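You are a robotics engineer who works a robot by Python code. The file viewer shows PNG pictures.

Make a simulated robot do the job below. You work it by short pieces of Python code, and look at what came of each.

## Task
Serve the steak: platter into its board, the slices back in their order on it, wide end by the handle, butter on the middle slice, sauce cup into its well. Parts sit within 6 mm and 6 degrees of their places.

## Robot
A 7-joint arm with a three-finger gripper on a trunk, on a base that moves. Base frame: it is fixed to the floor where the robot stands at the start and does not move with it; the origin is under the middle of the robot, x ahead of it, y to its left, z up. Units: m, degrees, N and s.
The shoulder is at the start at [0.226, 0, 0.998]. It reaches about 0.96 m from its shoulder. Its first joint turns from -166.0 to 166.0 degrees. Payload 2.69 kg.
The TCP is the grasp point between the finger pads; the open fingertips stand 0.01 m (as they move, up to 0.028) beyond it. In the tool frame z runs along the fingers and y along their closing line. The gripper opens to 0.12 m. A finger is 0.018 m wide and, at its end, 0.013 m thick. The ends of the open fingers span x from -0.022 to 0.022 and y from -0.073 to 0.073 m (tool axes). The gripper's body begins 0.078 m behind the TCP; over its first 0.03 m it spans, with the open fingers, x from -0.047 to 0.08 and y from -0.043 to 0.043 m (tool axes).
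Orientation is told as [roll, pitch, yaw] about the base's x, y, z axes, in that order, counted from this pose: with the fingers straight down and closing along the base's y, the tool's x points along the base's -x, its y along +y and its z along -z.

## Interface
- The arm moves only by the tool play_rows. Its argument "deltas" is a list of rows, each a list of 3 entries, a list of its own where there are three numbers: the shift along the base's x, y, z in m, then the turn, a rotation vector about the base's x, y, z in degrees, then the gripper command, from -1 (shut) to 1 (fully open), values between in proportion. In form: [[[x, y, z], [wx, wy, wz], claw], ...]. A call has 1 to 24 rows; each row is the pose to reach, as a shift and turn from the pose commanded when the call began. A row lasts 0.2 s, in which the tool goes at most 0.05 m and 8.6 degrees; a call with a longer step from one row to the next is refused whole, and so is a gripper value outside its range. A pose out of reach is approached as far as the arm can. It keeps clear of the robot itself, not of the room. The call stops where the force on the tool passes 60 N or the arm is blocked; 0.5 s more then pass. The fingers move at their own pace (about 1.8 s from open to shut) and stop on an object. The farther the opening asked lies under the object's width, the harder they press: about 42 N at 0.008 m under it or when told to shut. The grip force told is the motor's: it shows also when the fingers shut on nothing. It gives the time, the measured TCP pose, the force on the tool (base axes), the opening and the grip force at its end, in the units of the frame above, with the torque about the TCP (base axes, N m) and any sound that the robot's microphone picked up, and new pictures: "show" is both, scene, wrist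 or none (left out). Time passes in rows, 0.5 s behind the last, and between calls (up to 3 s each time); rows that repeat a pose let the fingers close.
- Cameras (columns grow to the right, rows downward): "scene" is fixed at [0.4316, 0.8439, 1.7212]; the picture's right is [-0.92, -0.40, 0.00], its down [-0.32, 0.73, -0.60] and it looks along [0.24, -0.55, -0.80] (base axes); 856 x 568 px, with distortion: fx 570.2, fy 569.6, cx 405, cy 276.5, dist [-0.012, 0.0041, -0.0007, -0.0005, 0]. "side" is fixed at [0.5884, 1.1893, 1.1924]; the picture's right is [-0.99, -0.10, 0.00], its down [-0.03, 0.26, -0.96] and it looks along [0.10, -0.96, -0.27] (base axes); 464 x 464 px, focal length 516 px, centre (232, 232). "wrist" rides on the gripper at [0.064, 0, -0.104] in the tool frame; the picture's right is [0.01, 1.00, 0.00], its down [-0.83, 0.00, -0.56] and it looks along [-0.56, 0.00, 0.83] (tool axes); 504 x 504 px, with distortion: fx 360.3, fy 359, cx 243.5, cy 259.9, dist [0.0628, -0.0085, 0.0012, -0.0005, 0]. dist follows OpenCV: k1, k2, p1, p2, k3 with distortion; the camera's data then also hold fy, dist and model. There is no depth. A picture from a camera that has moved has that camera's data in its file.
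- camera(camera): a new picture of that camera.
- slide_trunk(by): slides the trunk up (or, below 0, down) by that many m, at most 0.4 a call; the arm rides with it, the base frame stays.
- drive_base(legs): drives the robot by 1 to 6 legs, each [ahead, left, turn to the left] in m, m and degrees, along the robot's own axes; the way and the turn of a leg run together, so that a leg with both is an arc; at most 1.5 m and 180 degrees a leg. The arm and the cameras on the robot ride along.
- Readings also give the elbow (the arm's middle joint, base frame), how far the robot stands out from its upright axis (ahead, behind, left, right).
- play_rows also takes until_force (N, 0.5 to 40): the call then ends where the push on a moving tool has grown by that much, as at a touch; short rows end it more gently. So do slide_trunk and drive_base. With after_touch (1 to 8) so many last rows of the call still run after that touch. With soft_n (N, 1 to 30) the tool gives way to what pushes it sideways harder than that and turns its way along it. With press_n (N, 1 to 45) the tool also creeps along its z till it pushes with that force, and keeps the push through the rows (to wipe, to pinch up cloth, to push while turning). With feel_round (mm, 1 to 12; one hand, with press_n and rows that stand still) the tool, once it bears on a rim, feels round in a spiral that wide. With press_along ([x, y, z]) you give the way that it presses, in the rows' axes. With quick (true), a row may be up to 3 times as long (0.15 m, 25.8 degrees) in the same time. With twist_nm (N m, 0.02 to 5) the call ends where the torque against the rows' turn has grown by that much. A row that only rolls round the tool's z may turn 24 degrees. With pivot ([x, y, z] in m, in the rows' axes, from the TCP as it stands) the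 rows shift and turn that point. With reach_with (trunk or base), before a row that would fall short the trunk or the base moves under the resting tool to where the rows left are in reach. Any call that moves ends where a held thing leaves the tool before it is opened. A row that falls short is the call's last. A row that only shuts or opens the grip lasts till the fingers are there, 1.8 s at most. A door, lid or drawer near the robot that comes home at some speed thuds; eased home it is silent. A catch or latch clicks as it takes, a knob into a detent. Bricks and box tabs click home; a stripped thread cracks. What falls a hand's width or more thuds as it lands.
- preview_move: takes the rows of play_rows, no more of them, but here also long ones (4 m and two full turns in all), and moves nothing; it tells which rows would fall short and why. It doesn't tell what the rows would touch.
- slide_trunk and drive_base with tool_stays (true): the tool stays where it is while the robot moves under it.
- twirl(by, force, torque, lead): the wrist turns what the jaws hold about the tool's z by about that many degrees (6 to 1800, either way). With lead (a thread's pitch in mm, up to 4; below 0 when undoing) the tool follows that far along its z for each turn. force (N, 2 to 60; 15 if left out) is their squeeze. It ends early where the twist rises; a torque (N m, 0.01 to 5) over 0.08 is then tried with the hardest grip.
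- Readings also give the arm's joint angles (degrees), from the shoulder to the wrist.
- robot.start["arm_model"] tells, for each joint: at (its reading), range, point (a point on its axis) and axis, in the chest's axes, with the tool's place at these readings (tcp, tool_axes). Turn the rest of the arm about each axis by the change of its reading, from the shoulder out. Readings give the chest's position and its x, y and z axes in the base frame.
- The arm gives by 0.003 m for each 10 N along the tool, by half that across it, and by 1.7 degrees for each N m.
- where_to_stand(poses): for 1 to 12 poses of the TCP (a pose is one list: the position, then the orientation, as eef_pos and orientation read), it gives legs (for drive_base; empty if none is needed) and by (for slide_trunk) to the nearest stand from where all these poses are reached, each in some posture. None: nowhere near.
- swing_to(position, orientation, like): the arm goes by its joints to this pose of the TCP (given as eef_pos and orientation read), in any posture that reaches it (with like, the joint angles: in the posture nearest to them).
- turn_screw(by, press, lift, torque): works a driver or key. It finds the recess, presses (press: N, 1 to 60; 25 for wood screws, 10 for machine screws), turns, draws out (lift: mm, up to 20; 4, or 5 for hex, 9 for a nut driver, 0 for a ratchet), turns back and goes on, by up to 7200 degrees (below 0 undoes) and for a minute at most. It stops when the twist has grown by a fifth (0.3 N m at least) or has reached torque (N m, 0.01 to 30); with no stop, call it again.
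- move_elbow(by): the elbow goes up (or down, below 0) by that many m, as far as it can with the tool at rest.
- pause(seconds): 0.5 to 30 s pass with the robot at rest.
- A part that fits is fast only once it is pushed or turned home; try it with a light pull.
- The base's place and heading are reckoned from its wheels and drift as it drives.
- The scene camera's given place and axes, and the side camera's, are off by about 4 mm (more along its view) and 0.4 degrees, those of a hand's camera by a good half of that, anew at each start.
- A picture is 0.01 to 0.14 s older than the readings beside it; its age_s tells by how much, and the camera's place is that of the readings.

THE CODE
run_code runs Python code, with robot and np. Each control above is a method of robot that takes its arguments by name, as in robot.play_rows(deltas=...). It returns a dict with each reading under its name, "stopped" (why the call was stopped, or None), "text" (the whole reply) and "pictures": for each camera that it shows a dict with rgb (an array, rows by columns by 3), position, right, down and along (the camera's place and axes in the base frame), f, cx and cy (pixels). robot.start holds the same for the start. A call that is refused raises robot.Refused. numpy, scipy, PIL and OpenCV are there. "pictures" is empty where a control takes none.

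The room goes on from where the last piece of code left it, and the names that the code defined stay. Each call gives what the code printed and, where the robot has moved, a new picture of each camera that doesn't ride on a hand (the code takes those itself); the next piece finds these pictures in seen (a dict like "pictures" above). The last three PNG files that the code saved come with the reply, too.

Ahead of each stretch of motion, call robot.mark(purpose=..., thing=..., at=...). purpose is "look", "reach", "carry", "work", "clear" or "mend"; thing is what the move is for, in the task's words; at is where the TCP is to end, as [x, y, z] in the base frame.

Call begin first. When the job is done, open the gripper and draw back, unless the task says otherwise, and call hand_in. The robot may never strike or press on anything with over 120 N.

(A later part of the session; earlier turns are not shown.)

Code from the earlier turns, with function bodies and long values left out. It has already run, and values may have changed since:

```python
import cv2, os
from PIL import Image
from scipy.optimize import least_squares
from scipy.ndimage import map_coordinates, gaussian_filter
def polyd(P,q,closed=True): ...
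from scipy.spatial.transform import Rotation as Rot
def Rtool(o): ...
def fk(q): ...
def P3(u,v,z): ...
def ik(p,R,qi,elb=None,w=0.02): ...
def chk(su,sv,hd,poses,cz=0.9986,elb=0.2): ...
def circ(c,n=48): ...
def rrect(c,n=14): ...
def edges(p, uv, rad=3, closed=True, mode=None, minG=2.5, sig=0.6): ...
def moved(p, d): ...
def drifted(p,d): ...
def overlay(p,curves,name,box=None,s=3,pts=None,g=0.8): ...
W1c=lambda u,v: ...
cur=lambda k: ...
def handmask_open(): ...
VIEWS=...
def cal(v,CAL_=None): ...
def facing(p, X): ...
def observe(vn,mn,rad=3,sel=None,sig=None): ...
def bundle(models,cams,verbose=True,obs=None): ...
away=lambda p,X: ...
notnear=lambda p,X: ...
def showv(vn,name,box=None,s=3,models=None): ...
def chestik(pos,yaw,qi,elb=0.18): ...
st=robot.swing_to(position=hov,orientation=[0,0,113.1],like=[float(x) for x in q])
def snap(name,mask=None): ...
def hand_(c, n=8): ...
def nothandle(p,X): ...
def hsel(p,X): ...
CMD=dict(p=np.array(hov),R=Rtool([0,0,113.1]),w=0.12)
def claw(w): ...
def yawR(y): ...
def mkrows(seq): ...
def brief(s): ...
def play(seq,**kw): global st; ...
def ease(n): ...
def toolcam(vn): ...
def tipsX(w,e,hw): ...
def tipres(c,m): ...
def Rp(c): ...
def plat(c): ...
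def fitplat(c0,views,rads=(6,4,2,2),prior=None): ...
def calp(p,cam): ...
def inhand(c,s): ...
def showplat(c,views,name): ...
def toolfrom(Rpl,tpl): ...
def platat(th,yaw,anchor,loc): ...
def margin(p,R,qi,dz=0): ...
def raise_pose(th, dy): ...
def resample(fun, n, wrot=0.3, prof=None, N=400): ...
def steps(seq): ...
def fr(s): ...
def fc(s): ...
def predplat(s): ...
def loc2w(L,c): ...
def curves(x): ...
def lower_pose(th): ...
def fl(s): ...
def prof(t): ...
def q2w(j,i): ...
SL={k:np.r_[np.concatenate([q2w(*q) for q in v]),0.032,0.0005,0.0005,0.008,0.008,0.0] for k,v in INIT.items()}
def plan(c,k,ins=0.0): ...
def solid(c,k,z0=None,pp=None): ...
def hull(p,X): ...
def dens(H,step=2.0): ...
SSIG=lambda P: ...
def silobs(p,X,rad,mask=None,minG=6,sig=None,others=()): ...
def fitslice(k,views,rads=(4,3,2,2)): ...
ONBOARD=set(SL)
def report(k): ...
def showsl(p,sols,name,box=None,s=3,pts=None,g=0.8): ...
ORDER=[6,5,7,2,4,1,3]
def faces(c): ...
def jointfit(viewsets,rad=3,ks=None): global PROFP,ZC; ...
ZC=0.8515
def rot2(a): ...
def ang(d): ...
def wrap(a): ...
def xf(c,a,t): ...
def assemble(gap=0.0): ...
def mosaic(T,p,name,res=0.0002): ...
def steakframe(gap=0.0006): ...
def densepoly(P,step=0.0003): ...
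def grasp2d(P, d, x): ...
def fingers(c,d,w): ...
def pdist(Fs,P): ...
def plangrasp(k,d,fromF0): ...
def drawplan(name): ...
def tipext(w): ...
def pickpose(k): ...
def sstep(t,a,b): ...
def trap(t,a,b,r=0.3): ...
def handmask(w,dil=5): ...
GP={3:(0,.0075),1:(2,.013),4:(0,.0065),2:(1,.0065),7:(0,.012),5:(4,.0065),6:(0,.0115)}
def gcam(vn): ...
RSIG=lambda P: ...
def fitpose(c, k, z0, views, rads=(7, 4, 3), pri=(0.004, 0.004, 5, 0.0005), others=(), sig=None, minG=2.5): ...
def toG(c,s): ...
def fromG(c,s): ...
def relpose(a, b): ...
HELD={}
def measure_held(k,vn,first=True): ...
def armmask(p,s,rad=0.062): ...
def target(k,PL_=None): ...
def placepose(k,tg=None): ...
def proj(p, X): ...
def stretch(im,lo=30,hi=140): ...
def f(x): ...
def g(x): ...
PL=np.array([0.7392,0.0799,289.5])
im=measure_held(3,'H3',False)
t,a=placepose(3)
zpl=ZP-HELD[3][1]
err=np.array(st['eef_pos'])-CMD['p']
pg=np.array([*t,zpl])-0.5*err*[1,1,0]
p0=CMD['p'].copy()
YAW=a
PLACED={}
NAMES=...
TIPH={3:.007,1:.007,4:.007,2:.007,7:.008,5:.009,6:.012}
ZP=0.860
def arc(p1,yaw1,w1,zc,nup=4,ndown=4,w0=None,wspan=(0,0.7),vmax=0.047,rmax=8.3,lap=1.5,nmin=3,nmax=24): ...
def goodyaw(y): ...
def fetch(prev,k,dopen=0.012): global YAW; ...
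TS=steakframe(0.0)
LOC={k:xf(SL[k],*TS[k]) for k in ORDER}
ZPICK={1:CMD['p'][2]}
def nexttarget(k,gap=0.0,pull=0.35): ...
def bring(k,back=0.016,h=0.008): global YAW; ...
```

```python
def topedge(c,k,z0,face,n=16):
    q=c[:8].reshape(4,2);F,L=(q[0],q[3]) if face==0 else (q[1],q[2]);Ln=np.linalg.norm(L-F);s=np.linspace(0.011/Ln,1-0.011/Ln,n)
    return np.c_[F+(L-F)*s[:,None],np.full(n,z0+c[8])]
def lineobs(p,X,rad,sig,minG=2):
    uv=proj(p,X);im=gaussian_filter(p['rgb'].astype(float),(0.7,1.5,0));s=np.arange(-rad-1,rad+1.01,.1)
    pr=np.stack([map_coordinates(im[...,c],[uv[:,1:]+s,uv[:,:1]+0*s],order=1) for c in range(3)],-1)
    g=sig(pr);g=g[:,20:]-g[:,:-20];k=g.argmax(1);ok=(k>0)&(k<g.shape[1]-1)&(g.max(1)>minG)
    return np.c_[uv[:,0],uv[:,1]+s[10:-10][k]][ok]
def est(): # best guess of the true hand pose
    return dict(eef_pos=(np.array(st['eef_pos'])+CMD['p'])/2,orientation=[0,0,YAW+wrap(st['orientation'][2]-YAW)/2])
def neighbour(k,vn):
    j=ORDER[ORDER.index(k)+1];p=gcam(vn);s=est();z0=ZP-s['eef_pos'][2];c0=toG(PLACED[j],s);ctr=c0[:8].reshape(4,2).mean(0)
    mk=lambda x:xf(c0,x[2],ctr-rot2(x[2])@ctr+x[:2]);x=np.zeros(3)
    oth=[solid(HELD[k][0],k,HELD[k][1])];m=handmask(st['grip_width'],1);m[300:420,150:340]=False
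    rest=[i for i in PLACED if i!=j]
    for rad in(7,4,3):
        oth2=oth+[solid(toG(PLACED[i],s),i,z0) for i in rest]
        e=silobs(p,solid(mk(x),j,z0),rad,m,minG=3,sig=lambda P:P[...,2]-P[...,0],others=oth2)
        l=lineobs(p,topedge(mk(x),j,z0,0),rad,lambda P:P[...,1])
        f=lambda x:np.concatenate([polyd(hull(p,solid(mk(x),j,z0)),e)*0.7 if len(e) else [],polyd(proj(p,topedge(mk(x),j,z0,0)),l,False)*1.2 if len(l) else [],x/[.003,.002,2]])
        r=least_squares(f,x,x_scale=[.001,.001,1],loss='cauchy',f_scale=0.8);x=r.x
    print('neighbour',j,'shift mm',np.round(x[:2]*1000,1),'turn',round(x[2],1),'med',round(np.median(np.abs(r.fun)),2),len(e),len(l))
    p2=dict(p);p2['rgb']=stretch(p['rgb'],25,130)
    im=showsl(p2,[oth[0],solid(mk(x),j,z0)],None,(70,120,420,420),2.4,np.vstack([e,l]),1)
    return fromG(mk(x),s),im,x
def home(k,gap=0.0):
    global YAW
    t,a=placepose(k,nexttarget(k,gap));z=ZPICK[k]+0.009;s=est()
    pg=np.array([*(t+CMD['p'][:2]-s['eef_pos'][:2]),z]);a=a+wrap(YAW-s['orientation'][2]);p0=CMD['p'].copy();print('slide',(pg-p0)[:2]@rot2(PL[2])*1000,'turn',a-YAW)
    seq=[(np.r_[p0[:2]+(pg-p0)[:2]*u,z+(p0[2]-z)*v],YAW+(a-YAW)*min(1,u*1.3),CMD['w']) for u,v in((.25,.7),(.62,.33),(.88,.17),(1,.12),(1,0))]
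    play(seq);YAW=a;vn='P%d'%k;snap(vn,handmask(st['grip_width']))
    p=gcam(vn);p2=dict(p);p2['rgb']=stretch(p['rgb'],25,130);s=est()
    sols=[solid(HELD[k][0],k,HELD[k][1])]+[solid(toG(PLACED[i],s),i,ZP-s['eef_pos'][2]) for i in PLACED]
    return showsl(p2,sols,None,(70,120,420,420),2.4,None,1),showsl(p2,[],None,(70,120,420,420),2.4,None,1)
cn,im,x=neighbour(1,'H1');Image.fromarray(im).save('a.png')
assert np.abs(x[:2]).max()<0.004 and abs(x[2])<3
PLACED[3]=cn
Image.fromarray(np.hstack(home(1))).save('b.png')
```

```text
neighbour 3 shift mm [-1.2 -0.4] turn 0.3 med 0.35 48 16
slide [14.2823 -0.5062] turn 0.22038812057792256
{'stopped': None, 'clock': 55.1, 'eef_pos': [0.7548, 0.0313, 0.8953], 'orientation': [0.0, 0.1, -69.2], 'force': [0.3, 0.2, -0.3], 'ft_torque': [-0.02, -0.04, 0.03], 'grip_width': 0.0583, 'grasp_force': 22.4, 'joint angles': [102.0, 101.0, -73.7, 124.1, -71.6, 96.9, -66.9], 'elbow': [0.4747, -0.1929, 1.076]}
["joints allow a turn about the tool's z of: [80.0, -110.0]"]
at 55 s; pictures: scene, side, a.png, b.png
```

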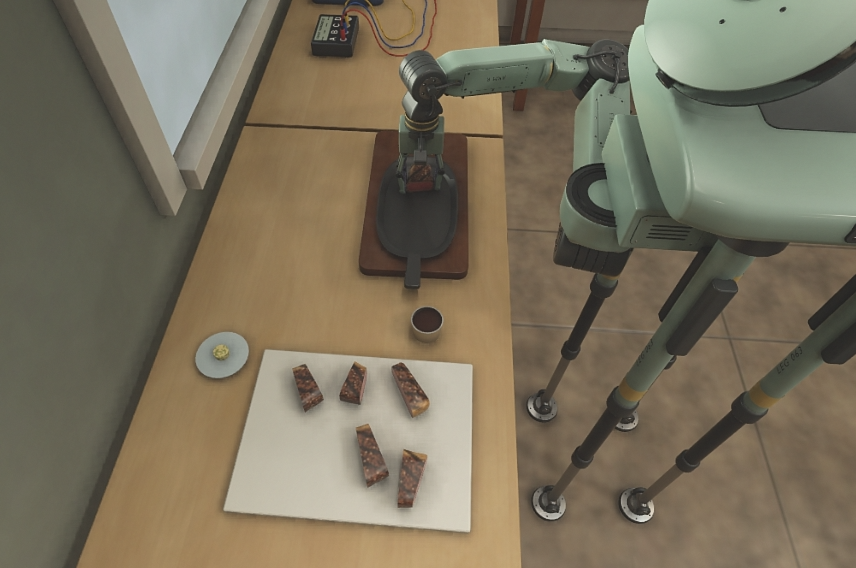

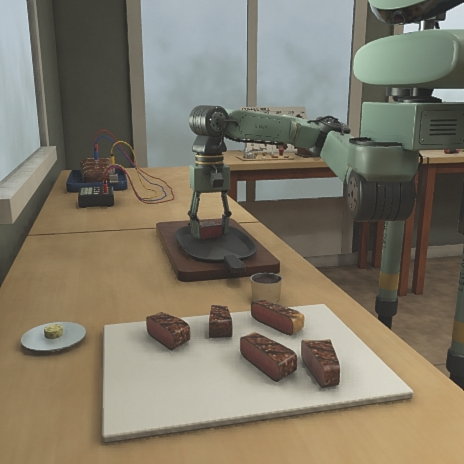

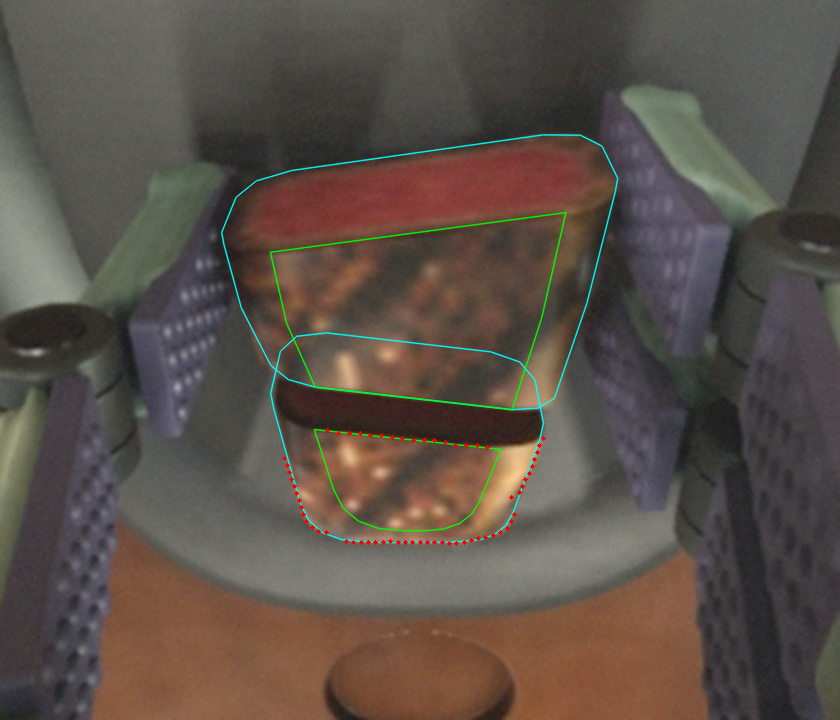

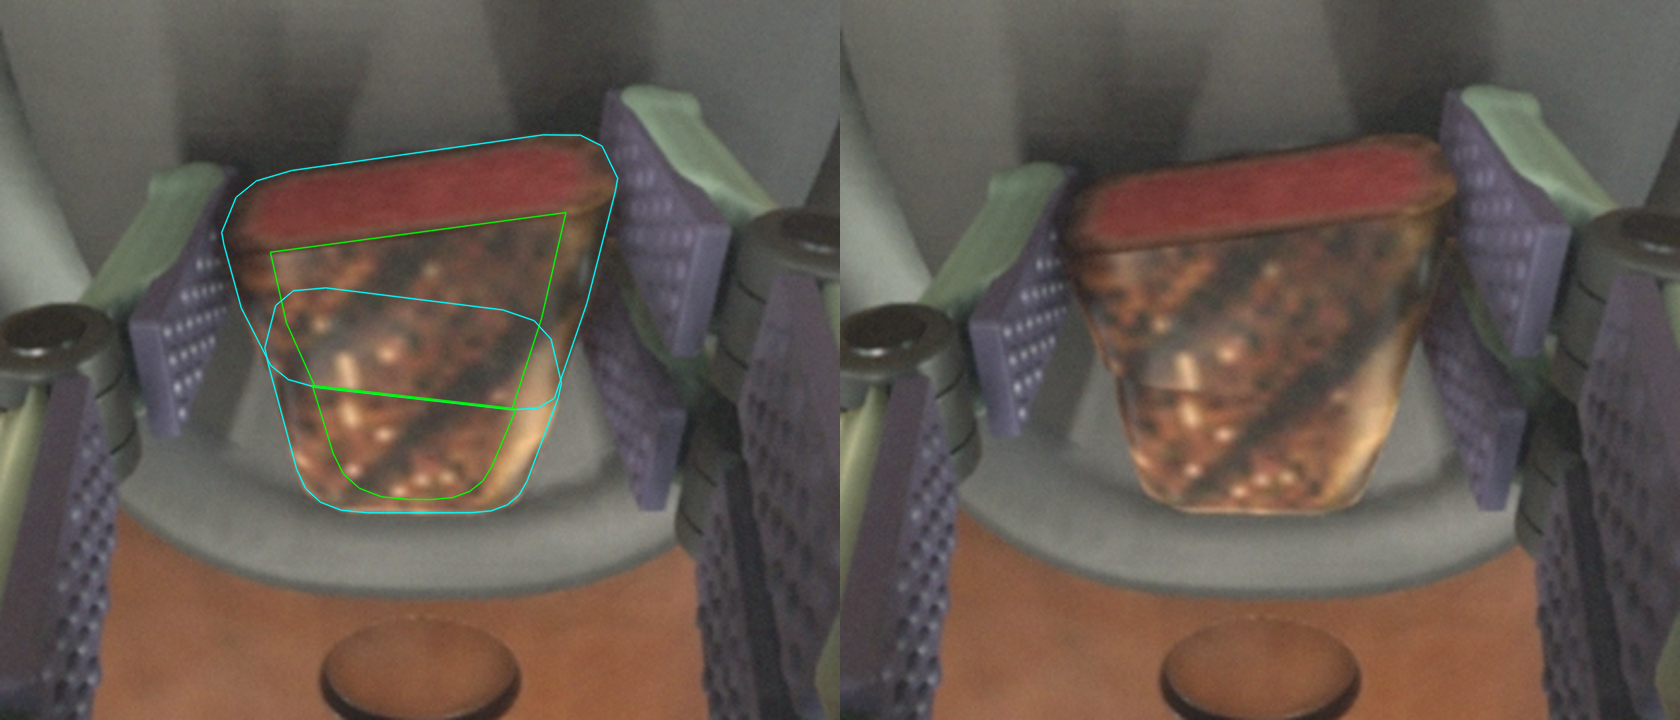

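```python
def fetch(prev,k,dopen=0.012):
    global YAW
    PLACED[prev]=fromG(HELD[prev][0],est());ONBOARD.discard(prev)
    a,t=relpose(target(prev),PLACED[prev]);print('placed',prev,'off mm',np.round((PLACED[prev][:8]-target(prev)[:8]).reshape(4,2).mean(0)@rot2(PL[2])*1000,1),'deg',round(a,1))
    wo=st['grip_width']+dopen
    robot.mark(purpose='clear',thing=NAMES[prev],at=[float(x) for x in CMD['p']+[0,0,0.05]])
    play([(CMD['p'],CMD['R'],wo)]);snap('R%d'%prev,handmask(st['grip_width']))
    c,y,w=pickpose(k);y=goodyaw(y);zg=ZC+TIPH[k]+tipext(w)
    robot.mark(purpose='reach',thing=NAMES[k],at=[float(c[0]),float(c[1]),float(zg)])
    seq=arc([*c,zg+0.035],y,w+0.016,0.95,nup=4,ndown=3,wspan=(0.2,0.7));print(len(seq),[x.max() for x in steps(seq)])
    play(seq);YAW=y
    if st['stopped']: return False
    vn='A%d'%k;snap(vn,handmask(st['grip_width']));s=est()
    c1,z1,ob=fitpose(toG(SL[k],s),k,ZC-s['eef_pos'][2],[(gcam(vn),VIEWS[vn]['mask'],1,1)],pri=(0.004,0.004,5,0.00015),others=[solid(toG(SL[j],s),j,ZC-s['eef_pos'][2]) for j in ONBOARD if j!=k])
    imA=showsl(gcam(vn),[solid(c1,k,z1)],None,(60,60,440,360),2.2,ob[0][1],0.7)
    c1=fromG(c1,s);an,tt=relpose(SL[k],c1)
    if np.linalg.norm(rot2(an)@c+tt-c)>0.005 or abs(an)>5: Image.fromarray(imA).save('a.png');print('check!');return False
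    c=rot2(an)@c+tt;y+=an;err=(s['eef_pos']-CMD['p'])*[1,1,0]
    pg=np.array([*c,zg])-err;p0=CMD['p'].copy()
    play([(p0+(pg-p0)*u,y,w+0.016) for u in ease(3)]+[(pg,y,w-0.0055)]*2);YAW=y;ZPICK[k]=zg
    vn='G%d'%k;snap(vn,handmask(st['grip_width']));s=est()
    m=np.zeros((504,504),bool);m[420:]=1
    cg,z,ob=fitpose(toG(c1,s),k,ZC-s['eef_pos'][2],[(gcam(vn),m,1,1)],pri=(0.004,0.004,5,0.0002));HELD[k]=(cg,z)
    imG=showsl(gcam(vn),[solid(cg,k,z)],None,(60,60,440,360),2.2,ob[0][1],0.65)
    Image.fromarray(np.hstack([imA,imG])).save('b.png');print('width',st['grip_width'],'planned',round(w,4))
    return st['grasp_force']>12 and abs(st['grip_width']-w)<0.004 and not st['stopped']
for k in GP: plangrasp(k,*GP[k])
ok=fetch(1,4);print(ok)
```

```text
3 d 0 w 49.0 two at -7.5 one at -9.0 line -2 fat n -10 lean n 8 com 3.4 clear 99.0 corners x [ -8.  20.  21. -13.]
1 d 2 w 58.2 two at -13.0 one at -4.8 line 8 fat n -9 lean n 12 com 4.8 clear 5.3 corners x [-13.  24.  17.  -5.]
4 d 0 w 65.4 two at -6.5 one at -7.8 line -1 fat n -13 lean n 5 com 6.4 clear 4.9 corners x [-6. 16. 26. -8.]
2 d 1 w 72.0 two at -6.5 one at -9.0 line -2 fat n -10 lean n 6 com -0.8 clear 3.8 corners x [ -6.  16.  13. -22.]
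7 d 0 w 80.6 two at -12.0 one at -8.7 line 2 fat n -7 lean n 8 com 3.1 clear 3.4 corners x [-12.  25.  10. -10.]
5 d 4 w 86.0 two at -6.5 one at -8.9 line -2 fat n -8 lean n 4 com -3.4 clear 2.6 corners x [ -6.  13.   9. -26.]
6 d 0 w 89.3 two at 4.2 one at 9.0 line 3 fat n -1 lean n -7 com 2.9 clear 0.7 corners x [-11.  23.   9. -11.]
placed 1 off mm [ 1.4 -1.1] deg 0.2
{'stopped': None, 'clock': 55.9, 'eef_pos': [0.7546, 0.0317, 0.8953], 'orientation': [0.0, 0.1, -69.2], 'force': [0.4, 0.4, 0.7], 'ft_torque': [-0.01, -0.03, -0.03], 'grip_width': 0.0705, 'grasp_force': 0.0, 'joint angles': [102.0, 101.0, -73.7, 124.2, -71.6, 96.9, -66.9], 'elbow': [0.4747, -0.1929, 1.076]}
['mean force: [0.04, -0.08, -0.05]', "joints allow a turn about the tool's z of: [80.0, -110.0]"]
22 [np.float64(0.036), np.float64(8.2)]
{'stopped': None, 'clock': 60.8, 'eef_pos': [0.6842, 0.4886, 0.9196], 'orientation': [0.0, -0.1, -174.9], 'force': [0.1, -1.0, 0.1], 'ft_torque': [0.03, 0.03, 0.01], 'grip_width': 0.0808, 'grasp_force': 0.1, 'joint angles': [28.8, 110.5, -80.0, 110.5, -67.2, 91.7, 97.9], 'elbow': [0.7319, 0.1345, 1.1324]}
["joints allow a turn about the tool's z of: [80.0, -270.0]"]
slice 4 shift mm [ 0.  -2.2  0. ] turn 0.0 med px 0.28 [87]
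{'stopped': None, 'clock': 62.9, 'eef_pos': [0.6836, 0.4912, 0.8851], 'orientation': [0.0, -0.1, -174.8], 'force': [-0.2, 0.1, 0.0], 'ft_torque': [0.02, 0.02, 0.04], 'grip_width': 0.0665, 'grasp_force': 24.9, 'joint angles': [28.2, 108.0, -83.3, 112.2, -70.7, 89.2, 99.0], 'elbow': [0.7386, 0.1338, 1.1143]}
['mean force: [0.1, -0.03, 0.36]', "joints allow a turn about the tool's z of: [80.0, -270.0]"]
slice 4 shift mm [0.9 0.3 0.1] turn -0.1 med px 0.29 [62]
width 0.0665 planned 0.0654
True
at 63 s; pictures: scene, side, b.png
```

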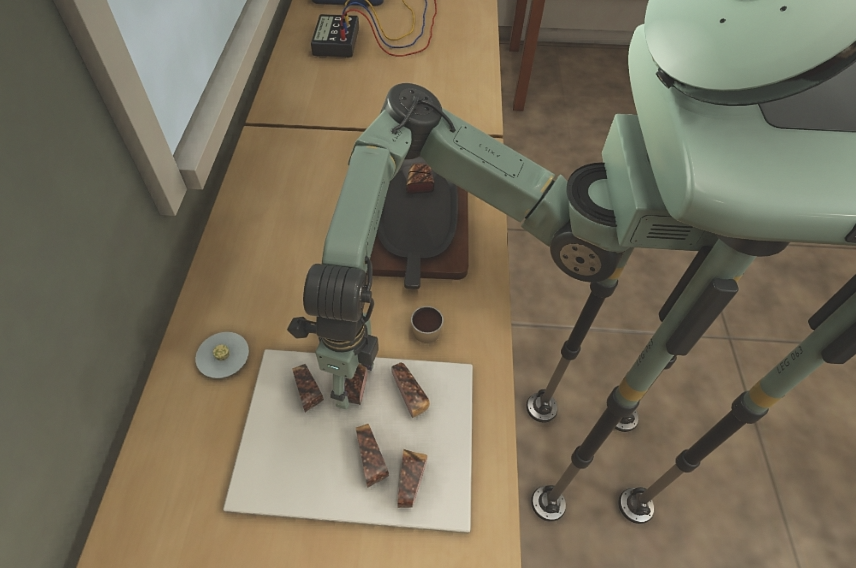

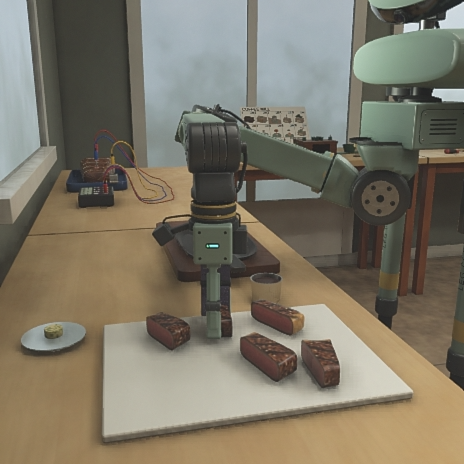

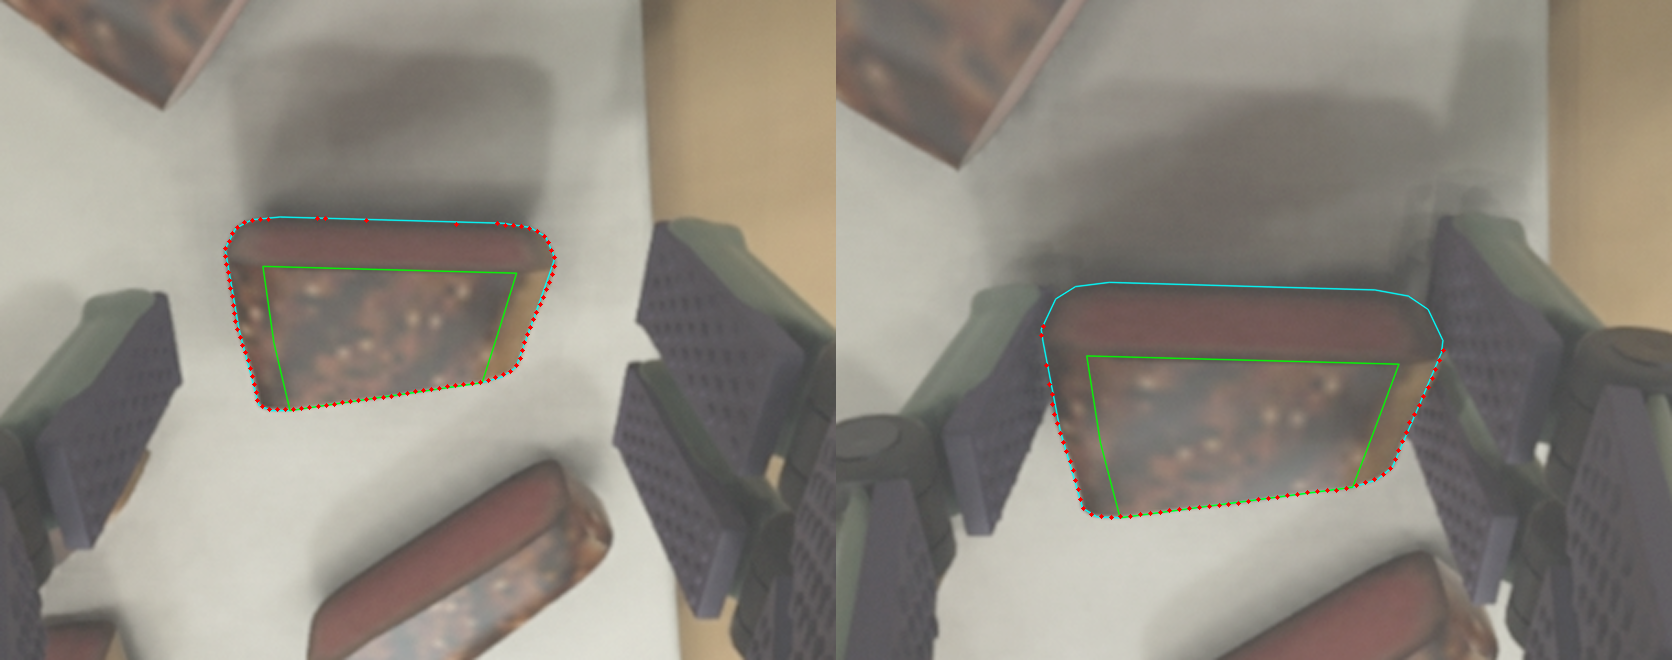

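```python
def slipcheck(k,a,b):
    p=gcam(a);c,z=HELD[k];m=np.zeros((504,504),np.uint8)
    X=solid(c,k,z);n=len(X)//7;cv2.fillConvexPoly(m,np.round(hull(p,X[-n:])).astype(np.int32),1);m=cv2.erode(m,np.ones((9,9),np.uint8))
    def hp(v):
        g=np.log(VIEWS[v]['p']['rgb'][...,0].astype(float)+5);return (gaussian_filter(g,1.0)-gaussian_filter(g,5))
    A_,B_=hp(a),hp(b);ii,jj=np.where(m>0);ci,cj=ii.mean(),jj.mean();best=None
    def f(x):
        r=np.radians(x[2]);return map_coordinates(B_,[ii+x[1]+r*(jj-cj),jj+x[0]-r*(ii-ci)],order=1)*x[3]-A_[ii,jj]
    r=least_squares(f,[0.1,0.1,0.05,1],diff_step=None,x_scale=[1,1,1,.1]);cc=1-np.sum(r.fun**2)/np.sum(A_[ii,jj]**2)
    print('slip px/deg',np.round(r.x[:3],2),'match',round(cc,2));return np.abs(r.x[:2]).max()<2 and abs(r.x[2])<1.2 and cc>0.3
def deliver(k):
    bring(k)
    if st['stopped']: return False
    good=slipcheck(k,'G%d'%k,'H%d'%k)
    cn,im,x=neighbour(k,'H%d'%k)
    if not good or np.abs(x[:2]).max()>0.004 or abs(x[2])>3: Image.fromarray(im).save('b.png');print('check!');return False
    PLACED[ORDER[ORDER.index(k)+1]]=cn
    a,b=home(k);Image.fromarray(np.hstack([im,b])).save('a.png');return True
print(deliver(4))
```

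```text
23 [np.float64(0.032), np.float64(8.1)]
{'stopped': None, 'clock': 67.9, 'eef_pos': [0.7404, 0.0761, 0.9011], 'orientation': [-0.2, 0.1, -70.1], 'force': [-0.6, -0.3, 0.3], 'ft_torque': [0.0, 0.01, 0.01], 'grip_width': 0.0665, 'grasp_force': 25.0, 'joint angles': [98.0, 101.0, -71.4, 128.2, -69.6, 97.6, -57.4], 'elbow': [0.4979, -0.184, 1.0773]}
["joints allow a turn about the tool's z of: [70.0, -120.0]"]
slip px/deg [ 0.   -0.24 -0.04] match 0.73
neighbour 1 shift mm [-1.6 -0.4] turn 0.2 med 0.35 22 16
slide [14.2966 -0.6348] turn 0.058275759938794636
{'stopped': None, 'clock': 69.2, 'eef_pos': [0.7442, 0.0629, 0.8936], 'orientation': [-0.2, 0.1, -70.1], 'force': [-0.1, -0.5, -0.9], 'ft_torque': [0.02, -0.02, -0.01], 'grip_width': 0.0665, 'grasp_force': 24.9, 'joint angles': [99.3, 100.0, -72.4, 127.5, -71.2, 97.7, -59.7], 'elbow': [0.4908, -0.1892, 1.0678]}
["joints allow a turn about the tool's z of: [80.0, -110.0]"]
True
at 69 s; pictures: scene, side, a.png
```

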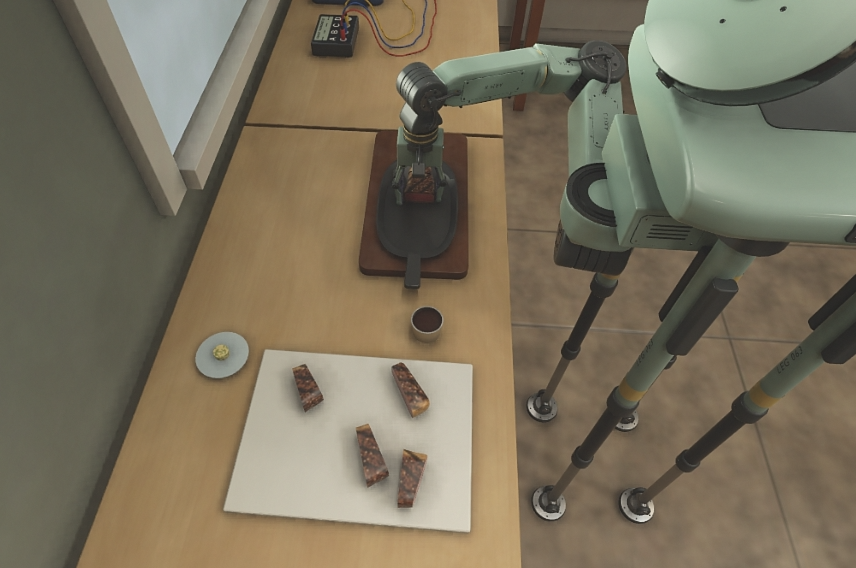

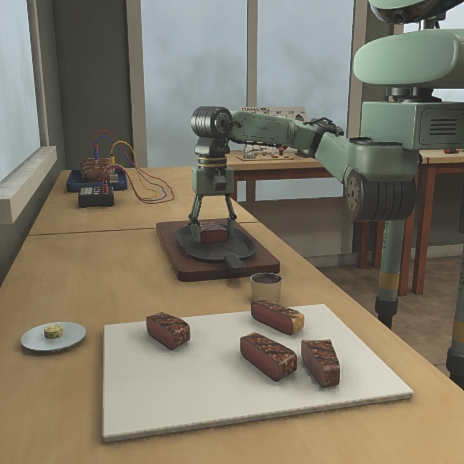

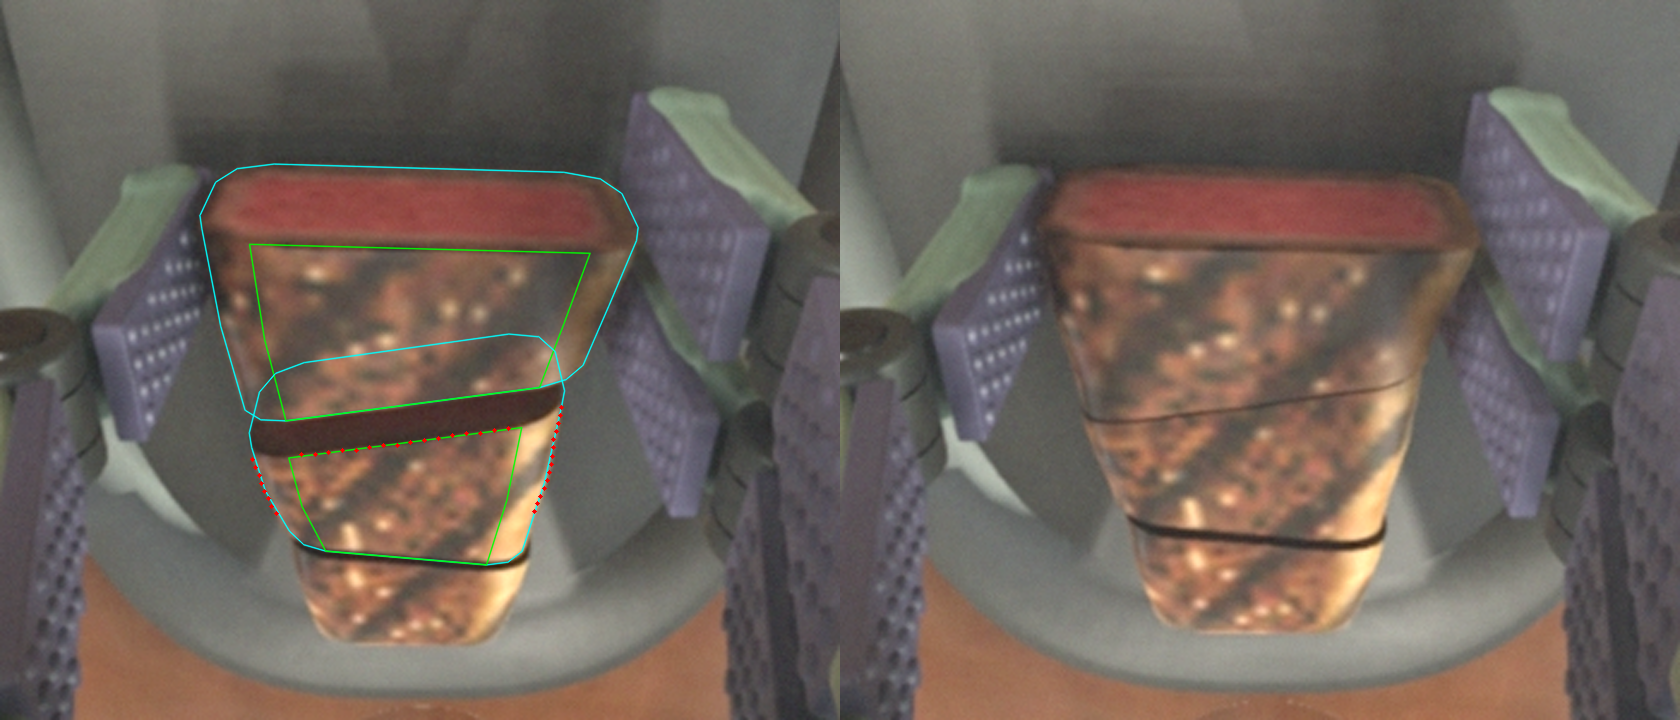

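```python
ims=[cv2.resize(stretch(VIEWS[v]['p']['rgb'],25,130)[150:370,130:370],None,fx=3.4,fy=3.4,interpolation=cv2.INTER_CUBIC) for v in('P1','R1')]
Image.fromarray(np.hstack(ims)).save('a.png')
slipcheck(1,'P1','R1');slipcheck(1,'G1','P1');slipcheck(3,'G3','P3');slipcheck(4,'G4','P4')
for k in(3,1,4): print(k,'height',SL[k][8],'held z',HELD[k][1],ZPICK.get(k),[ (v,VIEWS[v]['st']['eef_pos'][2],round(VIEWS[v]['p']['position'][2]-0.1036,4)) for v in('G%d'%k,'P%d'%k)])
```

```text
slip px/deg [ 0.51 -5.43 -0.25] match 0.94
slip px/deg [ 0.08 -0.17 -0.01] match 0.79
slip px/deg [ 0.08  0.01 -0.31] match 0.83
slip px/deg [ 0.01 -0.15 -0.1 ] match 0.79
3 height 0.03016296446063813 held z -0.034720625603313696 None [('G3', 0.8859, np.float64(0.8858)), ('P3', 0.8944, np.float64(0.8962))]
1 height 0.02938944143692938 held z -0.03321629370061783 0.8850337605283125 [('G1', 0.8838, np.float64(0.8831)), ('P1', 0.8953, np.float64(0.8959))]
4 height 0.02909332628677616 held z -0.033434850288972175 0.8842828211299507 [('G4', 0.8851, np.float64(0.8846)), ('P4', 0.8936, np.float64(0.8947))]
at 69 s; pictures: a.png
```

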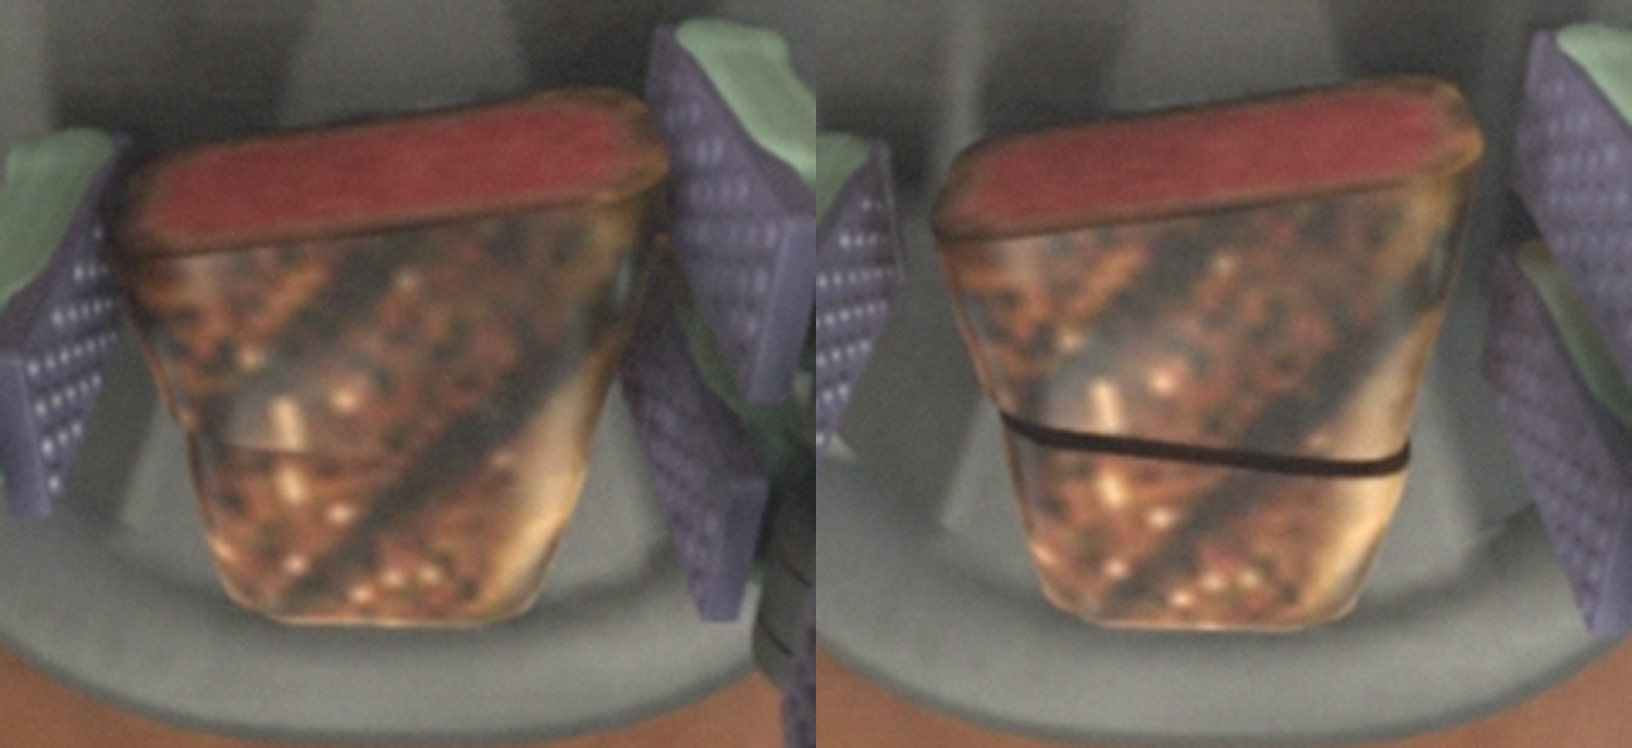

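```python
robot.mark(purpose='carry',thing=NAMES[4],at=[float(x) for x in CMD['p']+np.r_[rot2(PL[2])[:,0]*0.0038,-0.0015]])
p0=CMD['p'].copy();d=np.r_[rot2(PL[2])[:,0]*0.0038,0]
play([(p0+d*0.6,YAW,CMD['w']),(p0+d,YAW,CMD['w']),(p0+d+[0,0,-0.0015],YAW,CMD['w'])])
snap('P4b',handmask(st['grip_width']))
ims=[cv2.resize(stretch(VIEWS[v]['p']['rgb'],25,130)[170:420,130:370],None,fx=3.4,fy=3.4,interpolation=cv2.INTER_CUBIC) for v in('P4','P4b')]
Image.fromarray(np.hstack(ims)).save('a.png');slipcheck(4,'P4','P4b')
```

```text
{'stopped': None, 'clock': 69.9, 'eef_pos': [0.7457, 0.0589, 0.8945], 'orientation': [-0.1, 0.1, -70.0], 'force': [-1.4, 2.0, 3.5], 'ft_torque': [0.04, -0.05, 0.04], 'grip_width': 0.0665, 'grasp_force': 25.1, 'joint angles': [99.5, 99.9, -72.5, 127.2, -71.4, 97.7, -60.3], 'elbow': [0.4911, -0.1888, 1.07]}
["joints allow a turn about the tool's z of: [80.0, -110.0]"]
slip px/deg [-0.04  0.04  0.08] match 0.99
at 70 s; pictures: scene, side, a.png
```

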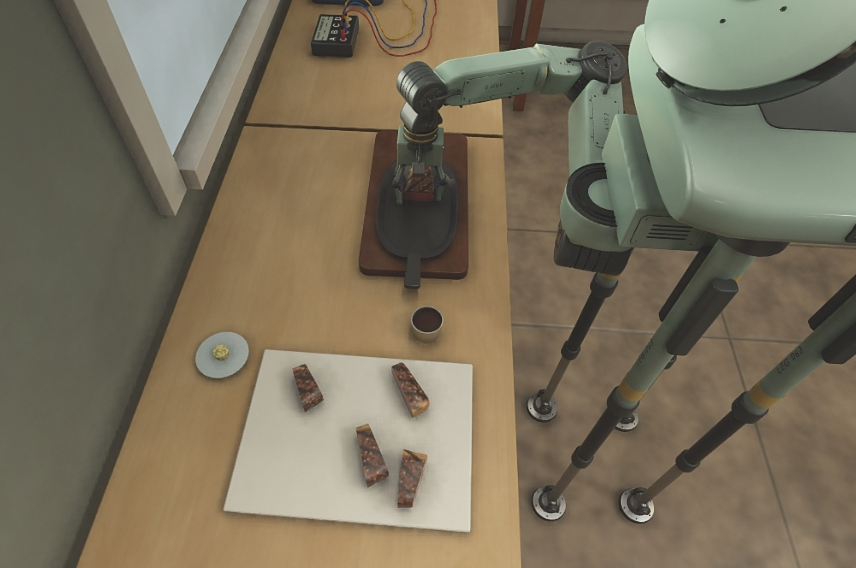

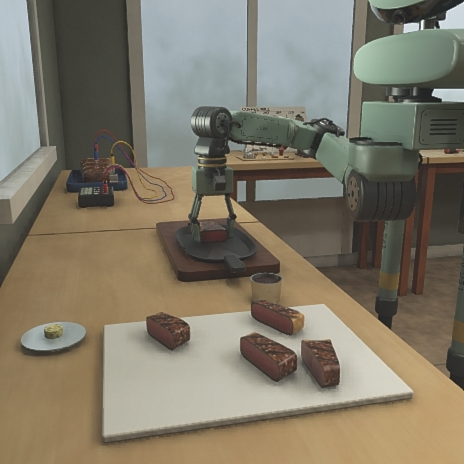

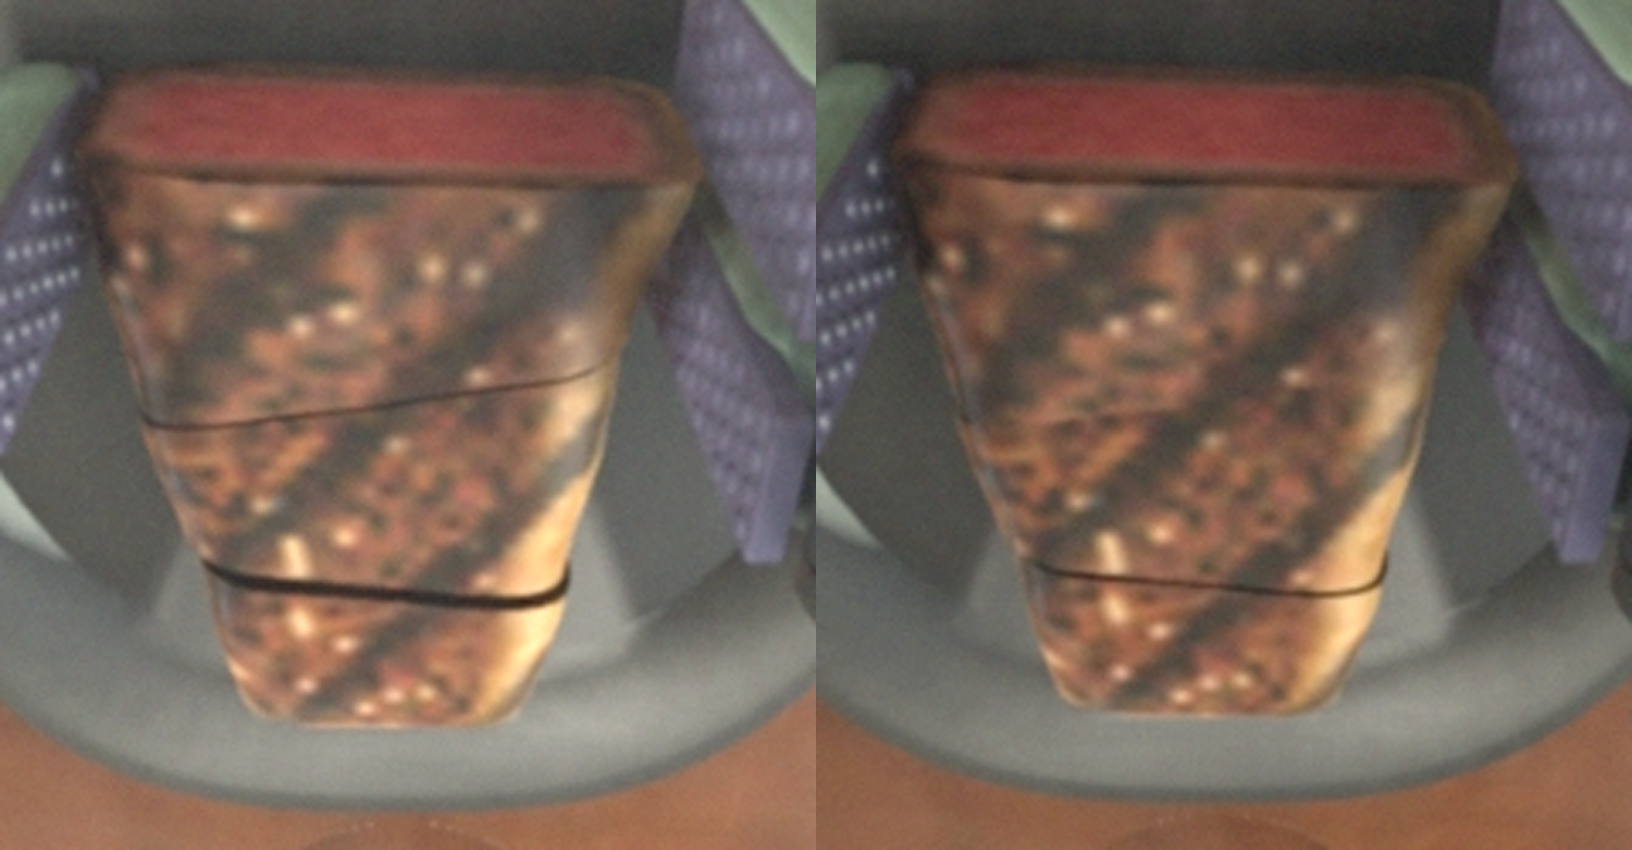

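```python
def home(k,gap=-0.0014):
    global YAW
    t,a=placepose(k,nexttarget(k,gap));z=ZPICK[k]+0.0078;s=est()
    pg=np.array([*(t+CMD['p'][:2]-s['eef_pos'][:2]),z]);a=a+wrap(YAW-s['orientation'][2]);p0=CMD['p'].copy();print('slide',(pg-p0)[:2]@rot2(PL[2])*1000,'turn',a-YAW)
    seq=[(np.r_[p0[:2]+(pg-p0)[:2]*u,z+(p0[2]-z)*v],YAW+(a-YAW)*min(1,u*1.3),CMD['w']) for u,v in((.28,.75),(.66,.48),(.92,.35),(1,.28),(1,0))]
    play(seq);YAW=a;vn='P%d'%k;snap(vn,handmask(st['grip_width']))
    p=gcam(vn);p2=dict(p);p2['rgb']=stretch(p['rgb'],25,130);s=est()
    sols=[solid(HELD[k][0],k,HELD[k][1])]+[solid(toG(PLACED[i],s),i,ZP-s['eef_pos'][2]) for i in PLACED]
    return showsl(p2,sols,None,(70,120,420,420),2.4,None,1),showsl(p2,[],None,(70,120,420,420),2.4,None,1)
ok=fetch(4,2);print(ok);slipcheck(4,'P4b','R4')
if ok: print(deliver(2))
```

```text
placed 4 off mm [ 3.4 -1.2] deg 0.3
{'stopped': None, 'clock': 71.5, 'eef_pos': [0.7463, 0.0596, 0.8933], 'orientation': [-0.2, 0.1, -70.1], 'force': [0.0, -0.5, -0.3], 'ft_torque': [-0.01, 0.01, -0.05], 'grip_width': 0.0786, 'grasp_force': 0.1, 'joint angles': [99.3, 99.9, -72.6, 127.0, -71.4, 97.8, -60.3], 'elbow': [0.4925, -0.1894, 1.0701]}
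['mean force: [0.15, 0.05, 0.0]', "joints allow a turn about the tool's z of: [80.0, -110.0]"]
18 [np.float64(0.046), np.float64(5.3)]
{'stopped': None, 'clock': 75.6, 'eef_pos': [0.752, 0.5275, 0.92], 'orientation': [0.0, 0.2, -123.7], 'force': [-0.7, -0.3, 0.0], 'ft_torque': [0.03, -0.01, -0.02], 'grip_width': 0.0878, 'grasp_force': 0.0, 'joint angles': [23.1, 111.4, -85.9, 95.4, -68.4, 91.6, 36.3], 'elbow': [0.732, 0.1627, 1.1316]}
["joints allow a turn about the tool's z of: [140.0, -210.0]"]
slice 2 shift mm [-0.3 -1.6 -1.1] turn -0.0 med px 0.32 [106]
{'stopped': None, 'clock': 77.7, 'eef_pos': [0.7467, 0.5251, 0.8847], 'orientation': [0.0, 0.1, -123.7], 'force': [-0.7, -1.2, 0.1], 'ft_torque': [0.02, 0.0, -0.01], 'grip_width': 0.0733, 'grasp_force': 27.4, 'joint angles': [23.5, 109.2, -88.5, 98.3, -70.8, 88.6, 37.7], 'elbow': [0.7404, 0.1623, 1.116]}
['mean force: [0.09, -0.3, 0.66]', "joints allow a turn about the tool's z of: [140.0, -210.0]"]
slice 2 shift mm [-0.3 -1.  -1.1] turn -0.0 med px 0.35 [78]
width 0.0733 planned 0.072
True
slip px/deg [-1.25 -0.07  0.14] match 0.99
18 [np.float64(0.046), np.float64(5.8)]
{'stopped': None, 'clock': 81.7, 'eef_pos': [0.736, 0.0926, 0.9011], 'orientation': [0.2, -0.1, -69.4], 'force': [0.2, -0.4, -0.5], 'ft_torque': [-0.01, -0.01, 0.0], 'grip_width': 0.0733, 'grasp_force': 26.9, 'joint angles': [97.2, 102.6, -71.4, 130.1, -68.5, 95.5, -55.6], 'elbow': [0.5005, -0.1815, 1.0869]}
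["joints allow a turn about the tool's z of: [60.0, -120.0]"]
slip px/deg [-0.07 -0.44 -0.45] match 0.67
neighbour 4 shift mm [-0.1  1.3] turn 0.4 med 0.35 16 16
slide [17.2054  0.2721] turn 0.31483976104408384
{'stopped': None, 'clock': 82.9, 'eef_pos': [0.7411, 0.0758, 0.8938], 'orientation': [0.1, 0.1, -69.4], 'force': [-0.9, 2.1, 9.9], 'ft_torque': [0.02, 0.2, 0.0], 'grip_width': 0.0733, 'grasp_force': 27.0, 'joint angles': [98.5, 101.3, -72.8, 128.8, -70.3, 95.7, -58.5], 'elbow': [0.4939, -0.1849, 1.081]}
["joints allow a turn about the tool's z of: [70.0, -110.0]"]
True
at 83 s; pictures: scene, side, b.png, a.png
```

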